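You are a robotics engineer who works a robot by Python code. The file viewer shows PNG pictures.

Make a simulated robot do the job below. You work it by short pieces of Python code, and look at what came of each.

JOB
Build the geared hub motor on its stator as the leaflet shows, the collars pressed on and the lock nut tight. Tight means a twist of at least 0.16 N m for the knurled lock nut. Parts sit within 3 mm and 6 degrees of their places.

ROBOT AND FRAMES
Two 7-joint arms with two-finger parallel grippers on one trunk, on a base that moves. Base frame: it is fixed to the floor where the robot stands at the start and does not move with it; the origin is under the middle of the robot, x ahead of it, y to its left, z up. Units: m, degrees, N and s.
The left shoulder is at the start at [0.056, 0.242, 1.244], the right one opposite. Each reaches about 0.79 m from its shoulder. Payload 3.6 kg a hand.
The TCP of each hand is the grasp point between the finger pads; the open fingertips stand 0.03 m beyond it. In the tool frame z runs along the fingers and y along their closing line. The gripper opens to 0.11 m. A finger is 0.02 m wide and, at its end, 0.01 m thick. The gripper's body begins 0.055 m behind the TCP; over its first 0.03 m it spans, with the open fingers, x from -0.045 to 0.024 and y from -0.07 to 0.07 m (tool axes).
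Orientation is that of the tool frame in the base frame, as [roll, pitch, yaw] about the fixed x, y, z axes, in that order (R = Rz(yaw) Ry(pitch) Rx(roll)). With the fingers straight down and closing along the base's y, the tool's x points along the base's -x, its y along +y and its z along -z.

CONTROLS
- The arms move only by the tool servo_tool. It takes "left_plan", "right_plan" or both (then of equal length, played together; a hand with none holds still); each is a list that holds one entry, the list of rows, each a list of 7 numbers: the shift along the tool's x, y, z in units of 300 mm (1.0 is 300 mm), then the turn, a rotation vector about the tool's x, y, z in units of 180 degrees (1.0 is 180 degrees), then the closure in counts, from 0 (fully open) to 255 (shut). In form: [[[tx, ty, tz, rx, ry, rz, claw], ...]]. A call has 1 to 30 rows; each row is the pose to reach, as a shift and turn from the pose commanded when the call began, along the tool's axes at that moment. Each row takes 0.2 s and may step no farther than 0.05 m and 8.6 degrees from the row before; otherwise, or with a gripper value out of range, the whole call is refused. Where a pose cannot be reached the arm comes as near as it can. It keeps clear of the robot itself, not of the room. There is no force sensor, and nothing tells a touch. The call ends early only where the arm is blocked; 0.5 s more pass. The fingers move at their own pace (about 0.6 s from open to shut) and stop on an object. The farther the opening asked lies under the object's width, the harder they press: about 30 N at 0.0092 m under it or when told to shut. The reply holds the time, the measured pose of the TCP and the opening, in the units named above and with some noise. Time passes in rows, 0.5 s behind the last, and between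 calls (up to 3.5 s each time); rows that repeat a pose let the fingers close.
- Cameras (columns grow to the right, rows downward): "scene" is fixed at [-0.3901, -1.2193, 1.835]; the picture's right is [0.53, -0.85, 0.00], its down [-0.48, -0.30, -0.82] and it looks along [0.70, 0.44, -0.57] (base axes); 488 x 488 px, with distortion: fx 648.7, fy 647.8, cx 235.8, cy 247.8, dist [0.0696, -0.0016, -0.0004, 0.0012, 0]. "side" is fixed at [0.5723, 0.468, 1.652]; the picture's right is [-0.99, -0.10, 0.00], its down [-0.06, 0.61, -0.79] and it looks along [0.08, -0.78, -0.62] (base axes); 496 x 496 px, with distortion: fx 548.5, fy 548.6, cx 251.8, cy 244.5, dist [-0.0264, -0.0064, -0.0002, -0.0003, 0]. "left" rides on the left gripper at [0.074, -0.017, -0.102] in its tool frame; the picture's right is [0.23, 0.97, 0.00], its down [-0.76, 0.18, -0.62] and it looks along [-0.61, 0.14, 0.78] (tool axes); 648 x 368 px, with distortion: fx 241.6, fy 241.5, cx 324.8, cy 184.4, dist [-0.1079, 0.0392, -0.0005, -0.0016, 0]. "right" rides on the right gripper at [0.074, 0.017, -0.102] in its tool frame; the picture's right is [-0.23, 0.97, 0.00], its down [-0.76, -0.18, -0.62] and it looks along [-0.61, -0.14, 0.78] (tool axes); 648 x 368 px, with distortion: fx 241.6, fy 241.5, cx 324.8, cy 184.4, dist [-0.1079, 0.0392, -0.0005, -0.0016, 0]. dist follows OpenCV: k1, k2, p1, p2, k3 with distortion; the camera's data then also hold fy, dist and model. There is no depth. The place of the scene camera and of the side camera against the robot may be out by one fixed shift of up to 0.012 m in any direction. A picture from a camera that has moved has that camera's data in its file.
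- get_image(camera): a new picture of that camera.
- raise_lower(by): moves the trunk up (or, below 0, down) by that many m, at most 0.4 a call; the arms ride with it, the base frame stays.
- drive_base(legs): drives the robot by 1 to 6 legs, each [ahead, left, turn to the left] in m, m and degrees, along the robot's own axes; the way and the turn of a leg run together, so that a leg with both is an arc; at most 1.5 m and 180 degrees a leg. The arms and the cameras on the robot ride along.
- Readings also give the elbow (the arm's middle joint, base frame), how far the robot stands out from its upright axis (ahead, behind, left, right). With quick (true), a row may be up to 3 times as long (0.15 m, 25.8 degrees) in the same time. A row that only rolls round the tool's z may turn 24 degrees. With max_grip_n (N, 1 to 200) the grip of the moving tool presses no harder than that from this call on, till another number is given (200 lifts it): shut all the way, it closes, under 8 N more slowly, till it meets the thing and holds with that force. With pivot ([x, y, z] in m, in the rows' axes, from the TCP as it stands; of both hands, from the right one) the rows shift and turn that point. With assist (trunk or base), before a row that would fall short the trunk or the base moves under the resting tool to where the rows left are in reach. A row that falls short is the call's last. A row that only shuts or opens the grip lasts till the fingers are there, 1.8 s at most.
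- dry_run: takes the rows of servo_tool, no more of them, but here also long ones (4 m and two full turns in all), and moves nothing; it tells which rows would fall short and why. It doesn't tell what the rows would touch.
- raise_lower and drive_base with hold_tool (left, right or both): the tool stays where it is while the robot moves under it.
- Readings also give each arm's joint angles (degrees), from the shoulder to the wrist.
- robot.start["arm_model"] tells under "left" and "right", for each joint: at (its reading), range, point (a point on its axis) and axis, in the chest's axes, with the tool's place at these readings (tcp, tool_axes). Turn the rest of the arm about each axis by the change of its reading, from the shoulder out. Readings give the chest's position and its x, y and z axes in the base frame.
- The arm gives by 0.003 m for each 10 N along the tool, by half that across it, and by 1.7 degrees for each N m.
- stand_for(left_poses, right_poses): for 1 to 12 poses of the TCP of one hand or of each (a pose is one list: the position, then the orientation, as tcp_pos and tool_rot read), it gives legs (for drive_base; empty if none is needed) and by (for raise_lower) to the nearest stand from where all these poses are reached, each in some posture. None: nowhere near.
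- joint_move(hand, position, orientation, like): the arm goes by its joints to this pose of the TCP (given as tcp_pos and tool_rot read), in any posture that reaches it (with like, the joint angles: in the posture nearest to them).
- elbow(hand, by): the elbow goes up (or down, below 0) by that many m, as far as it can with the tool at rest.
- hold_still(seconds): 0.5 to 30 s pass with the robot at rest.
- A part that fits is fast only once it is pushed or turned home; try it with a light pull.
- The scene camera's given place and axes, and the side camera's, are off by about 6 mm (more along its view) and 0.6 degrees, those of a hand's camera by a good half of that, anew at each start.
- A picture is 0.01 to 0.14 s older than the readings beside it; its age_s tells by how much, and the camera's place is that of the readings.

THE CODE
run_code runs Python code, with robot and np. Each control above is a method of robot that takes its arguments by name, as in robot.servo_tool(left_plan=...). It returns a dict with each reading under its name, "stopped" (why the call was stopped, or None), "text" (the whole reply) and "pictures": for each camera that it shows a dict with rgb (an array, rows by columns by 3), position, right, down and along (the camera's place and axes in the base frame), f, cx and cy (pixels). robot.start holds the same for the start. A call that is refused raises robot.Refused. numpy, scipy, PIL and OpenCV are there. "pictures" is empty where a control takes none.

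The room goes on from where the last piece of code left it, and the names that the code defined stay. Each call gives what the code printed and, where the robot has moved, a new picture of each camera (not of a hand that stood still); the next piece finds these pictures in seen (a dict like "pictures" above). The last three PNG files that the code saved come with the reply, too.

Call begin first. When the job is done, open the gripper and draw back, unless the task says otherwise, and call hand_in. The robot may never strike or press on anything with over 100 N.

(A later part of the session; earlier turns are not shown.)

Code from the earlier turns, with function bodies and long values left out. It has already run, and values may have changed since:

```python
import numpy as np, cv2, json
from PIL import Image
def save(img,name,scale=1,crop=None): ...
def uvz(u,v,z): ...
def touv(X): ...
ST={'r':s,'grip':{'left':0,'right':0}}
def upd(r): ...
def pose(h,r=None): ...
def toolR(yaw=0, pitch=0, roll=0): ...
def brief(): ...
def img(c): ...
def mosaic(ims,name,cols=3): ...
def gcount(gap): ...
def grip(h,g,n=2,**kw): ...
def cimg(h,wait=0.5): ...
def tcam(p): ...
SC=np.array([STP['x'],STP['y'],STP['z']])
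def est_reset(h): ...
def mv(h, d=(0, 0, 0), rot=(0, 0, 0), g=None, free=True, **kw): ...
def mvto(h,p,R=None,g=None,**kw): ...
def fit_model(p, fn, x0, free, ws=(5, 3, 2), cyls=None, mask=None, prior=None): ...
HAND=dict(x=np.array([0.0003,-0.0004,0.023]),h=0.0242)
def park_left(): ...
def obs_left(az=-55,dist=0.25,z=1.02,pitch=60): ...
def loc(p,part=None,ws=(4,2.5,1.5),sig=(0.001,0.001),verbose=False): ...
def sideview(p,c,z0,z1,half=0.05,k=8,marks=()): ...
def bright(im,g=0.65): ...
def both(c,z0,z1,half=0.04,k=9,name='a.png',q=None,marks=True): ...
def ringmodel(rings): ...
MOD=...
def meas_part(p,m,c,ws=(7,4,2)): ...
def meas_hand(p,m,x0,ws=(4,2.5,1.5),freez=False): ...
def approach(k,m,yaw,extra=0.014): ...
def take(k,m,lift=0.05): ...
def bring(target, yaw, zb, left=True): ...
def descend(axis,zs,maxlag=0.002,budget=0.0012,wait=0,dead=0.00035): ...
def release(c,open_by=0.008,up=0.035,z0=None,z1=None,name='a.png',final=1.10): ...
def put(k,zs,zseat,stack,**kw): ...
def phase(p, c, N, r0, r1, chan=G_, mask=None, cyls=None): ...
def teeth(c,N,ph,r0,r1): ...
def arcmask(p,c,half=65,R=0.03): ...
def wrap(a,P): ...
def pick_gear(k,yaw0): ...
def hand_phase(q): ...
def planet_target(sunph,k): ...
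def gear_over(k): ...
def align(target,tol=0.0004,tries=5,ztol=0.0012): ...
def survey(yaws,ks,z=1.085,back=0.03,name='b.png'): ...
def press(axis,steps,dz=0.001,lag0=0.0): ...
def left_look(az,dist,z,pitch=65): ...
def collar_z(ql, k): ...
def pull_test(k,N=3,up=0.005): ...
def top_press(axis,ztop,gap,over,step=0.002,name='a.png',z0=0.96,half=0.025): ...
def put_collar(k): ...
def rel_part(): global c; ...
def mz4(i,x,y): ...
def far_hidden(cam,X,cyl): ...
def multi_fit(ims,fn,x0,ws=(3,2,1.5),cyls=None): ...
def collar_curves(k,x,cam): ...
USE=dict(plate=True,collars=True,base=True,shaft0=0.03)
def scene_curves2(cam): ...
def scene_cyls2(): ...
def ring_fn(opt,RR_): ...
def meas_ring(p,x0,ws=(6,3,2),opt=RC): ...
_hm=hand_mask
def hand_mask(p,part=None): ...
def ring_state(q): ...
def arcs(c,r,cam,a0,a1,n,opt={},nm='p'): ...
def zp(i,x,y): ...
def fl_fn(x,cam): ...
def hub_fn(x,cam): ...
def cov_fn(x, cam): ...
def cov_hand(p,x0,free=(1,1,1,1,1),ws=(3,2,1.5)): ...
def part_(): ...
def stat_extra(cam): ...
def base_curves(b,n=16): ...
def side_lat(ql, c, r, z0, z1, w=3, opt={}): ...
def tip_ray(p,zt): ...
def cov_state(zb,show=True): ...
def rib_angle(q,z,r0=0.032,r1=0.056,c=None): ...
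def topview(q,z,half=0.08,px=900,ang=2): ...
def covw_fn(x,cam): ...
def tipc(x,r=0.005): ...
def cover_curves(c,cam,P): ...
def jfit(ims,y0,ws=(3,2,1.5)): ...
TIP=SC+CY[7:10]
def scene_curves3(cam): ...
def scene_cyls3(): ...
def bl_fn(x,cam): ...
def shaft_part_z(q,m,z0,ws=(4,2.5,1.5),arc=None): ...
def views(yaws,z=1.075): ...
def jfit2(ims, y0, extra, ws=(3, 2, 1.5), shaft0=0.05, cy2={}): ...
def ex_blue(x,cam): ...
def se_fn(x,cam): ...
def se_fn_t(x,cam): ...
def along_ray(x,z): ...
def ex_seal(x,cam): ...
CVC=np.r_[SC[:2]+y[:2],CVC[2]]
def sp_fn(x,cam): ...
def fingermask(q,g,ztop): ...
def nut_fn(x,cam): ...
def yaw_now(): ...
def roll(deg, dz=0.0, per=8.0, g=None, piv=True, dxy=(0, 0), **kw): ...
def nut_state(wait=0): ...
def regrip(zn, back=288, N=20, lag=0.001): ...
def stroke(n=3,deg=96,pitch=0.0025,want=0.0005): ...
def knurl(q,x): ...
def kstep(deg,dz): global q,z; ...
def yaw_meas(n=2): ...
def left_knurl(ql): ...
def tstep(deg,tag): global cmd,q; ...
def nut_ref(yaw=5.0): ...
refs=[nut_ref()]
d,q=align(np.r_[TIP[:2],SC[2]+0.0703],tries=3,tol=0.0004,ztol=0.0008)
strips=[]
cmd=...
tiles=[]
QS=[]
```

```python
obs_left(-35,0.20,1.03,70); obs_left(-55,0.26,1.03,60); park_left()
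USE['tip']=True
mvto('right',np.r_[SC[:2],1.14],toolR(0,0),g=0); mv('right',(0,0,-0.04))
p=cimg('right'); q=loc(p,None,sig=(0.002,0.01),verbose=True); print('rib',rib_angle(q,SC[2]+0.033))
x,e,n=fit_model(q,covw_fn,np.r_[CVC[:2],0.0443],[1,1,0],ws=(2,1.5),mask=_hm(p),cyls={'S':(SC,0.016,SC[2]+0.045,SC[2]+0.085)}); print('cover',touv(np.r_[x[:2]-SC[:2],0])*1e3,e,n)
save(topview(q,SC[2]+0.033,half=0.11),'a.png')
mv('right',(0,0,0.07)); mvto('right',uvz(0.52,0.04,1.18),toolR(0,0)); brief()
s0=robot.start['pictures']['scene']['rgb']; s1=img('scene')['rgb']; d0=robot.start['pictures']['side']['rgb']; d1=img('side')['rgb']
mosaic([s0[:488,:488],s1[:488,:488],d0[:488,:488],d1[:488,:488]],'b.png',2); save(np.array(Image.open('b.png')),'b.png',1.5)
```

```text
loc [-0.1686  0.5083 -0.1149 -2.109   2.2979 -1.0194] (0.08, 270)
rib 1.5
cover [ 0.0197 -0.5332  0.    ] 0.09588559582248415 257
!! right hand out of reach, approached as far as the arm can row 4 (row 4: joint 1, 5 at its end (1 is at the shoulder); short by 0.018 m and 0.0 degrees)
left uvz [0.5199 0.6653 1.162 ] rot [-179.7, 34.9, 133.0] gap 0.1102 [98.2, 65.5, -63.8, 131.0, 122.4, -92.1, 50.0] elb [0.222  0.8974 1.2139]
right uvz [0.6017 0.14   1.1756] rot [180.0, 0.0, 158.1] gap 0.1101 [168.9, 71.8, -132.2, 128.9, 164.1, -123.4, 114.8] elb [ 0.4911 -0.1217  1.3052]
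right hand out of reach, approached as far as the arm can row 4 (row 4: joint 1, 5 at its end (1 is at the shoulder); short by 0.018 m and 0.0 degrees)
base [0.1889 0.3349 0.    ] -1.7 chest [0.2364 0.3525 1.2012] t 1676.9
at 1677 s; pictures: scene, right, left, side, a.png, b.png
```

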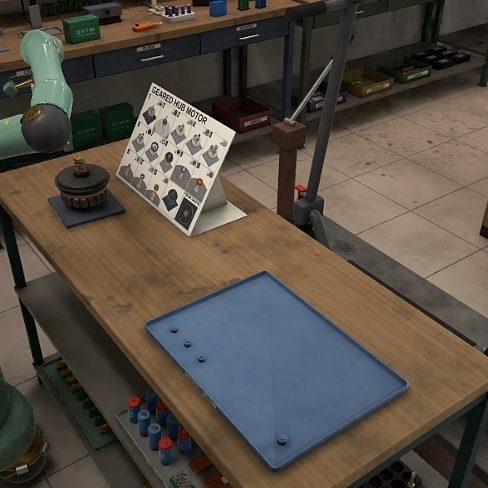

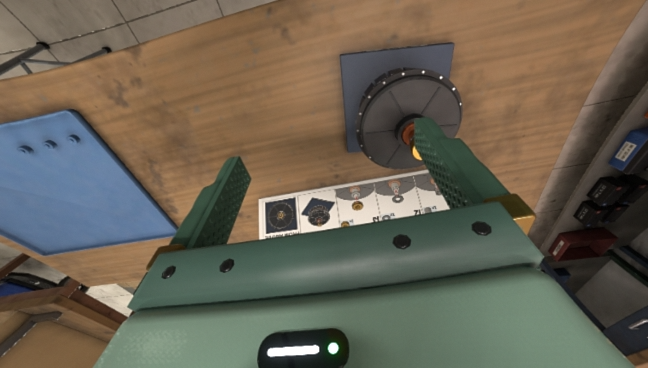

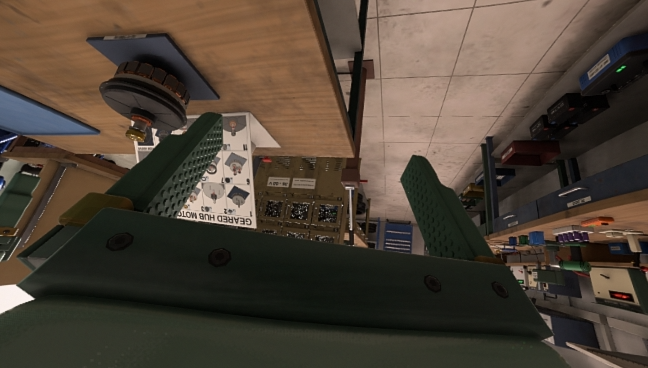

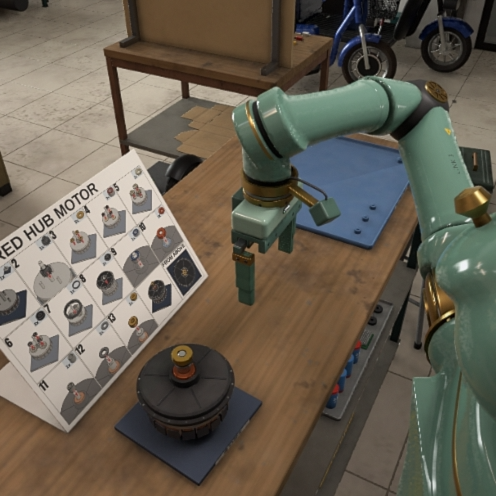

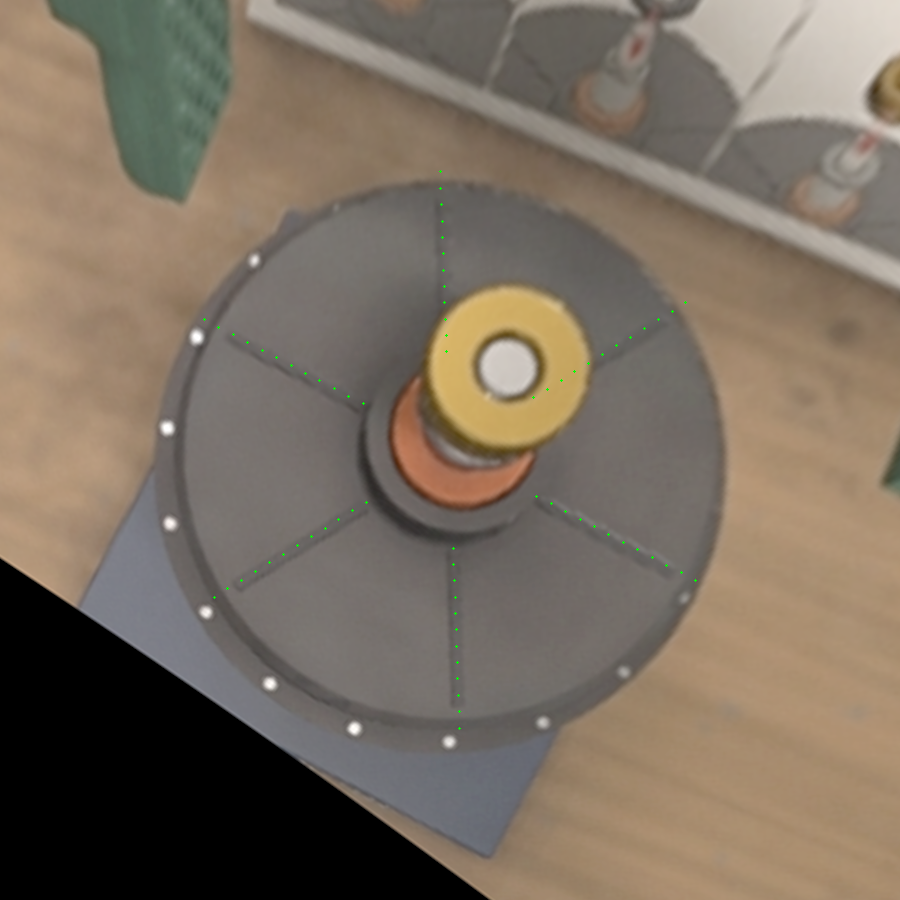

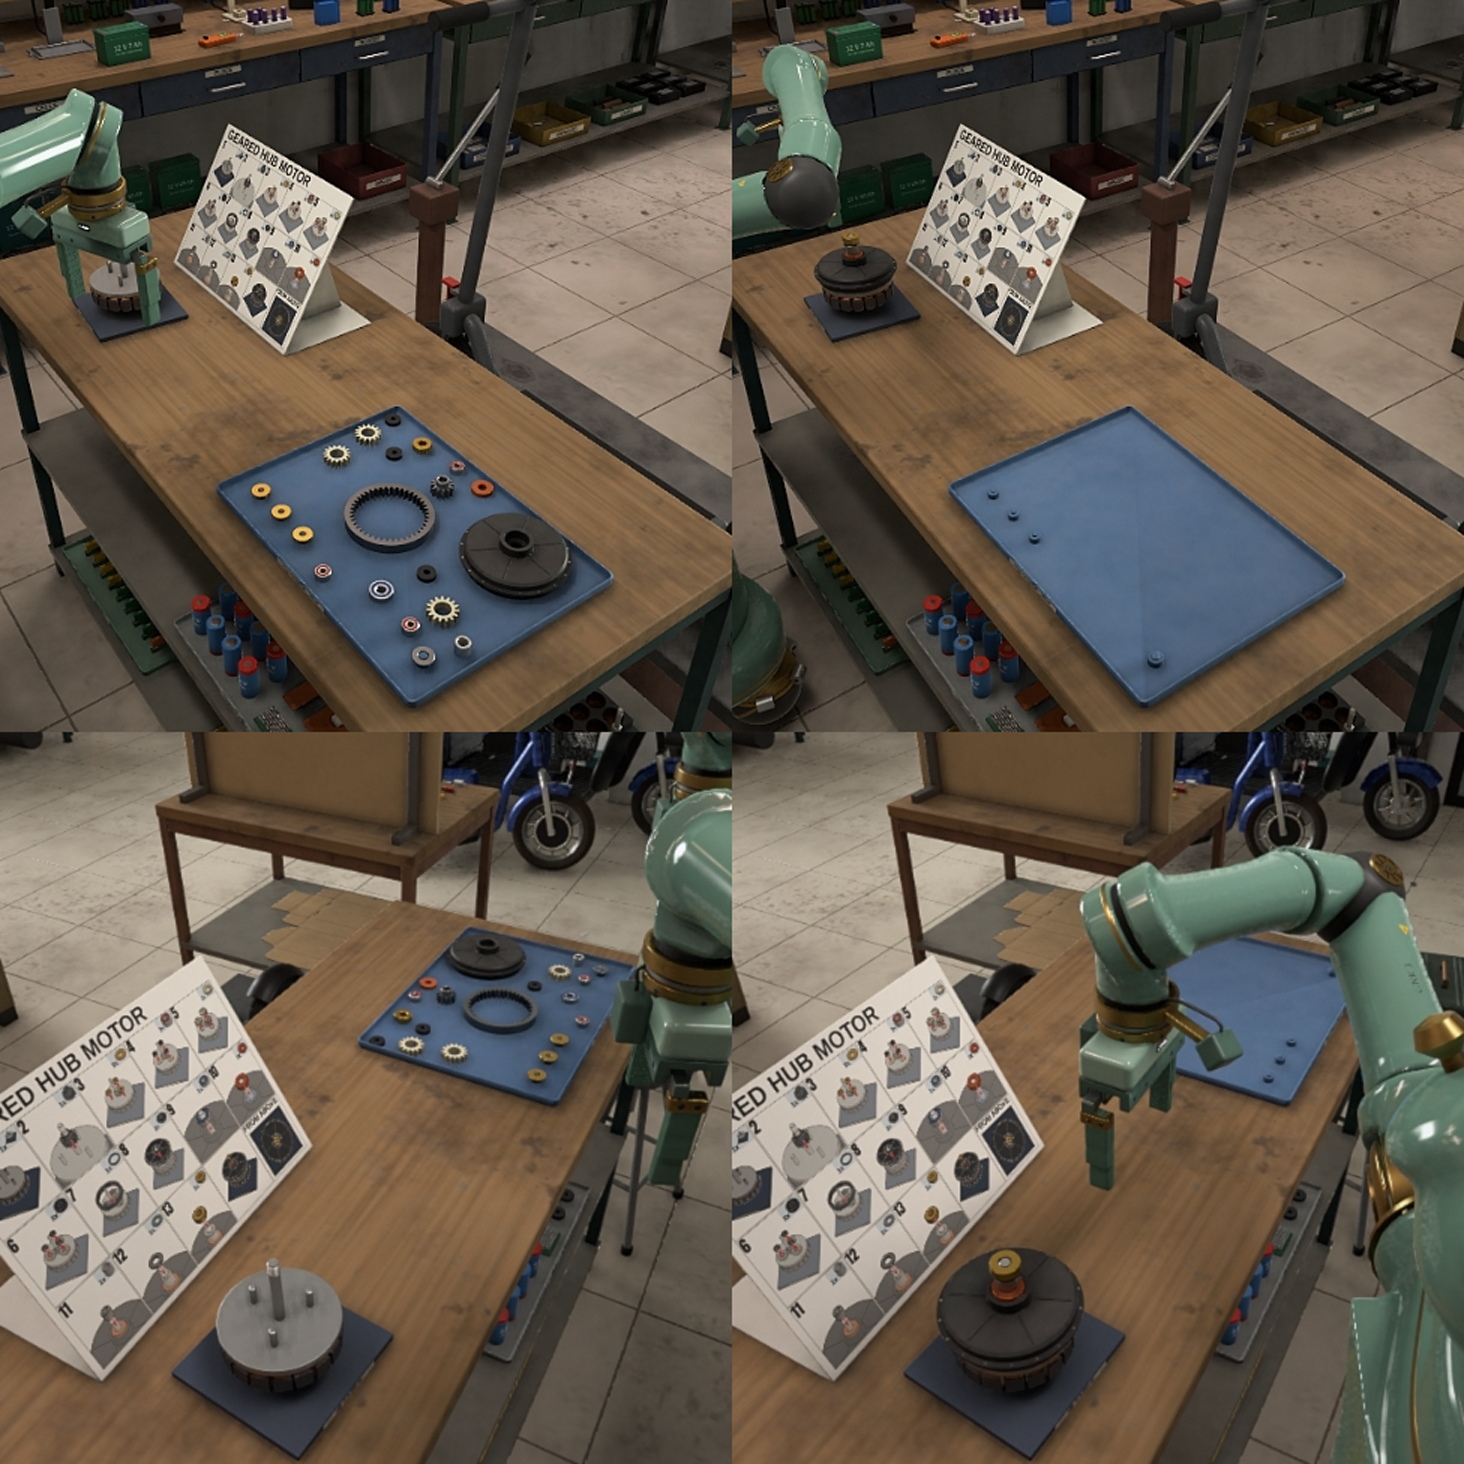

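```python
est_reset('right'); mvto('right',uvz(0.64,-0.06,1.16),toolR(0,0),g=0); upd(robot.hold_still(seconds=1.0)); brief()
save(img('side'),'a.png',3,crop=(90,310,290,496))
```

```text
!! right hand out of reach, approached as far as the arm can row 1 (row 1: joint 1, 5 at its end (1 is at the shoulder); short by 0.023 m and 0.0 degrees)
left uvz [0.5195 0.6653 1.1621] rot [-179.7, 34.9, 133.0] gap 0.1102 [98.2, 65.5, -63.8, 131.0, 122.4, -92.1, 50.0] elb [0.2208 0.8921 1.2112]
right uvz [0.6062 0.1304 1.172 ] rot [-179.9, 0.0, 158.1] gap 0.1101 [169.6, 73.9, -133.2, 128.6, 164.1, -125.9, 114.8] elb [ 0.4887 -0.1235  1.295 ]
base [0.1889 0.3349 0.    ] -1.7 chest [0.2361 0.3525 1.2013] t 1678.5
at 1678 s; pictures: scene, right, side, a.png
```

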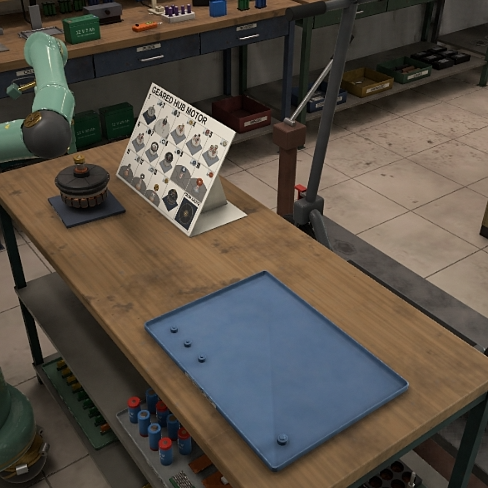

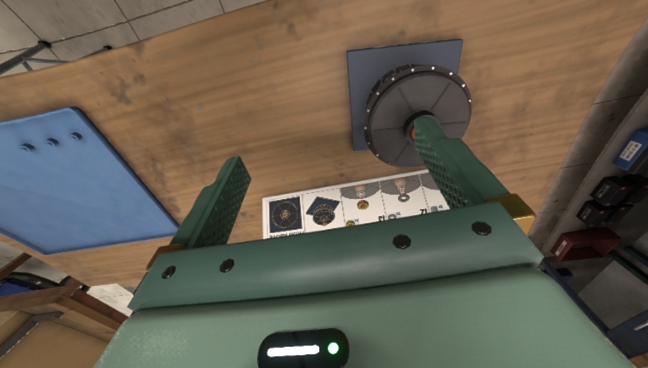

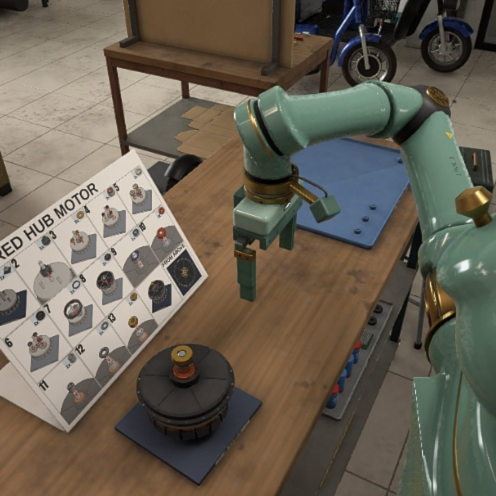

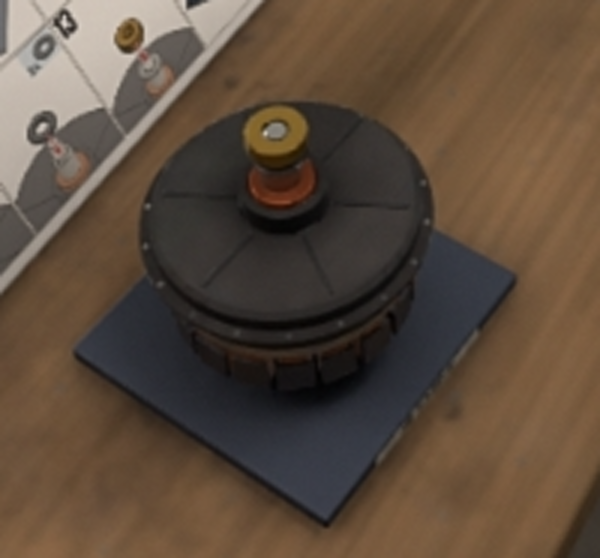

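```python
est_reset('right'); r=mv('right',uvz(0.09,0,-0.03),step=0.02)
if not r.get('stopped'): mv('right',uvz(0,-0.22,0),step=0.03)
upd(robot.hold_still(seconds=1.0)); brief()
```

```text
left uvz [0.5196 0.6652 1.1621] rot [-179.9, 35.0, 133.0] gap 0.1102 [98.2, 65.5, -63.8, 131.0, 122.4, -92.1, 50.0] elb [0.2218 0.8932 1.2124]
right uvz [ 0.6962 -0.0938  1.1437] rot [-179.9, 0.0, 158.1] gap 0.1101 [133.8, 94.8, -97.9, 96.4, 165.0, -164.6, 96.7] elb [ 0.452  -0.161   1.1969]
base [0.1889 0.3349 0.    ] -1.7 chest [0.2361 0.3524 1.2012] t 1683.0
at 1683 s; pictures: scene, right, side
```

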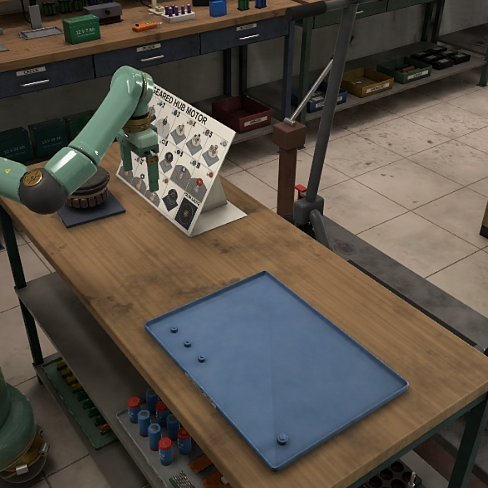

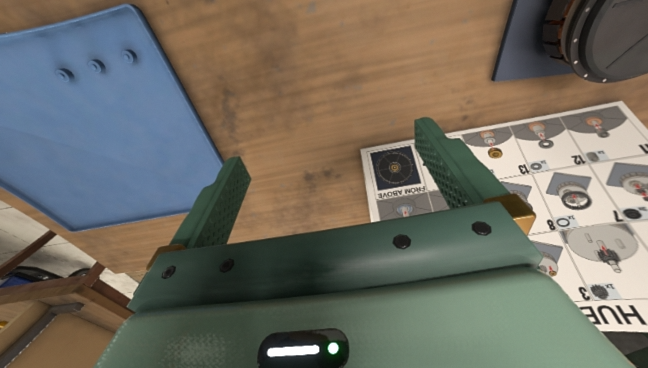

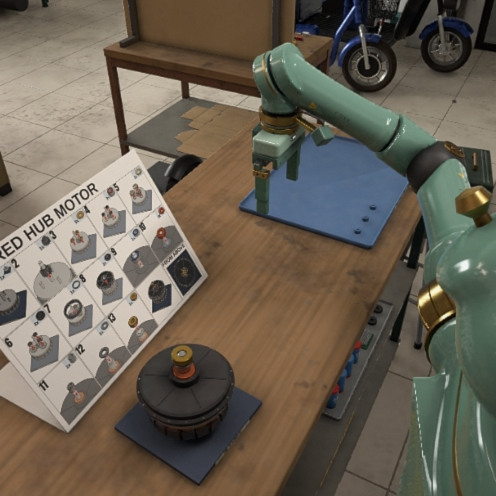

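Request:
hand_in()

```text
Handed in.
```

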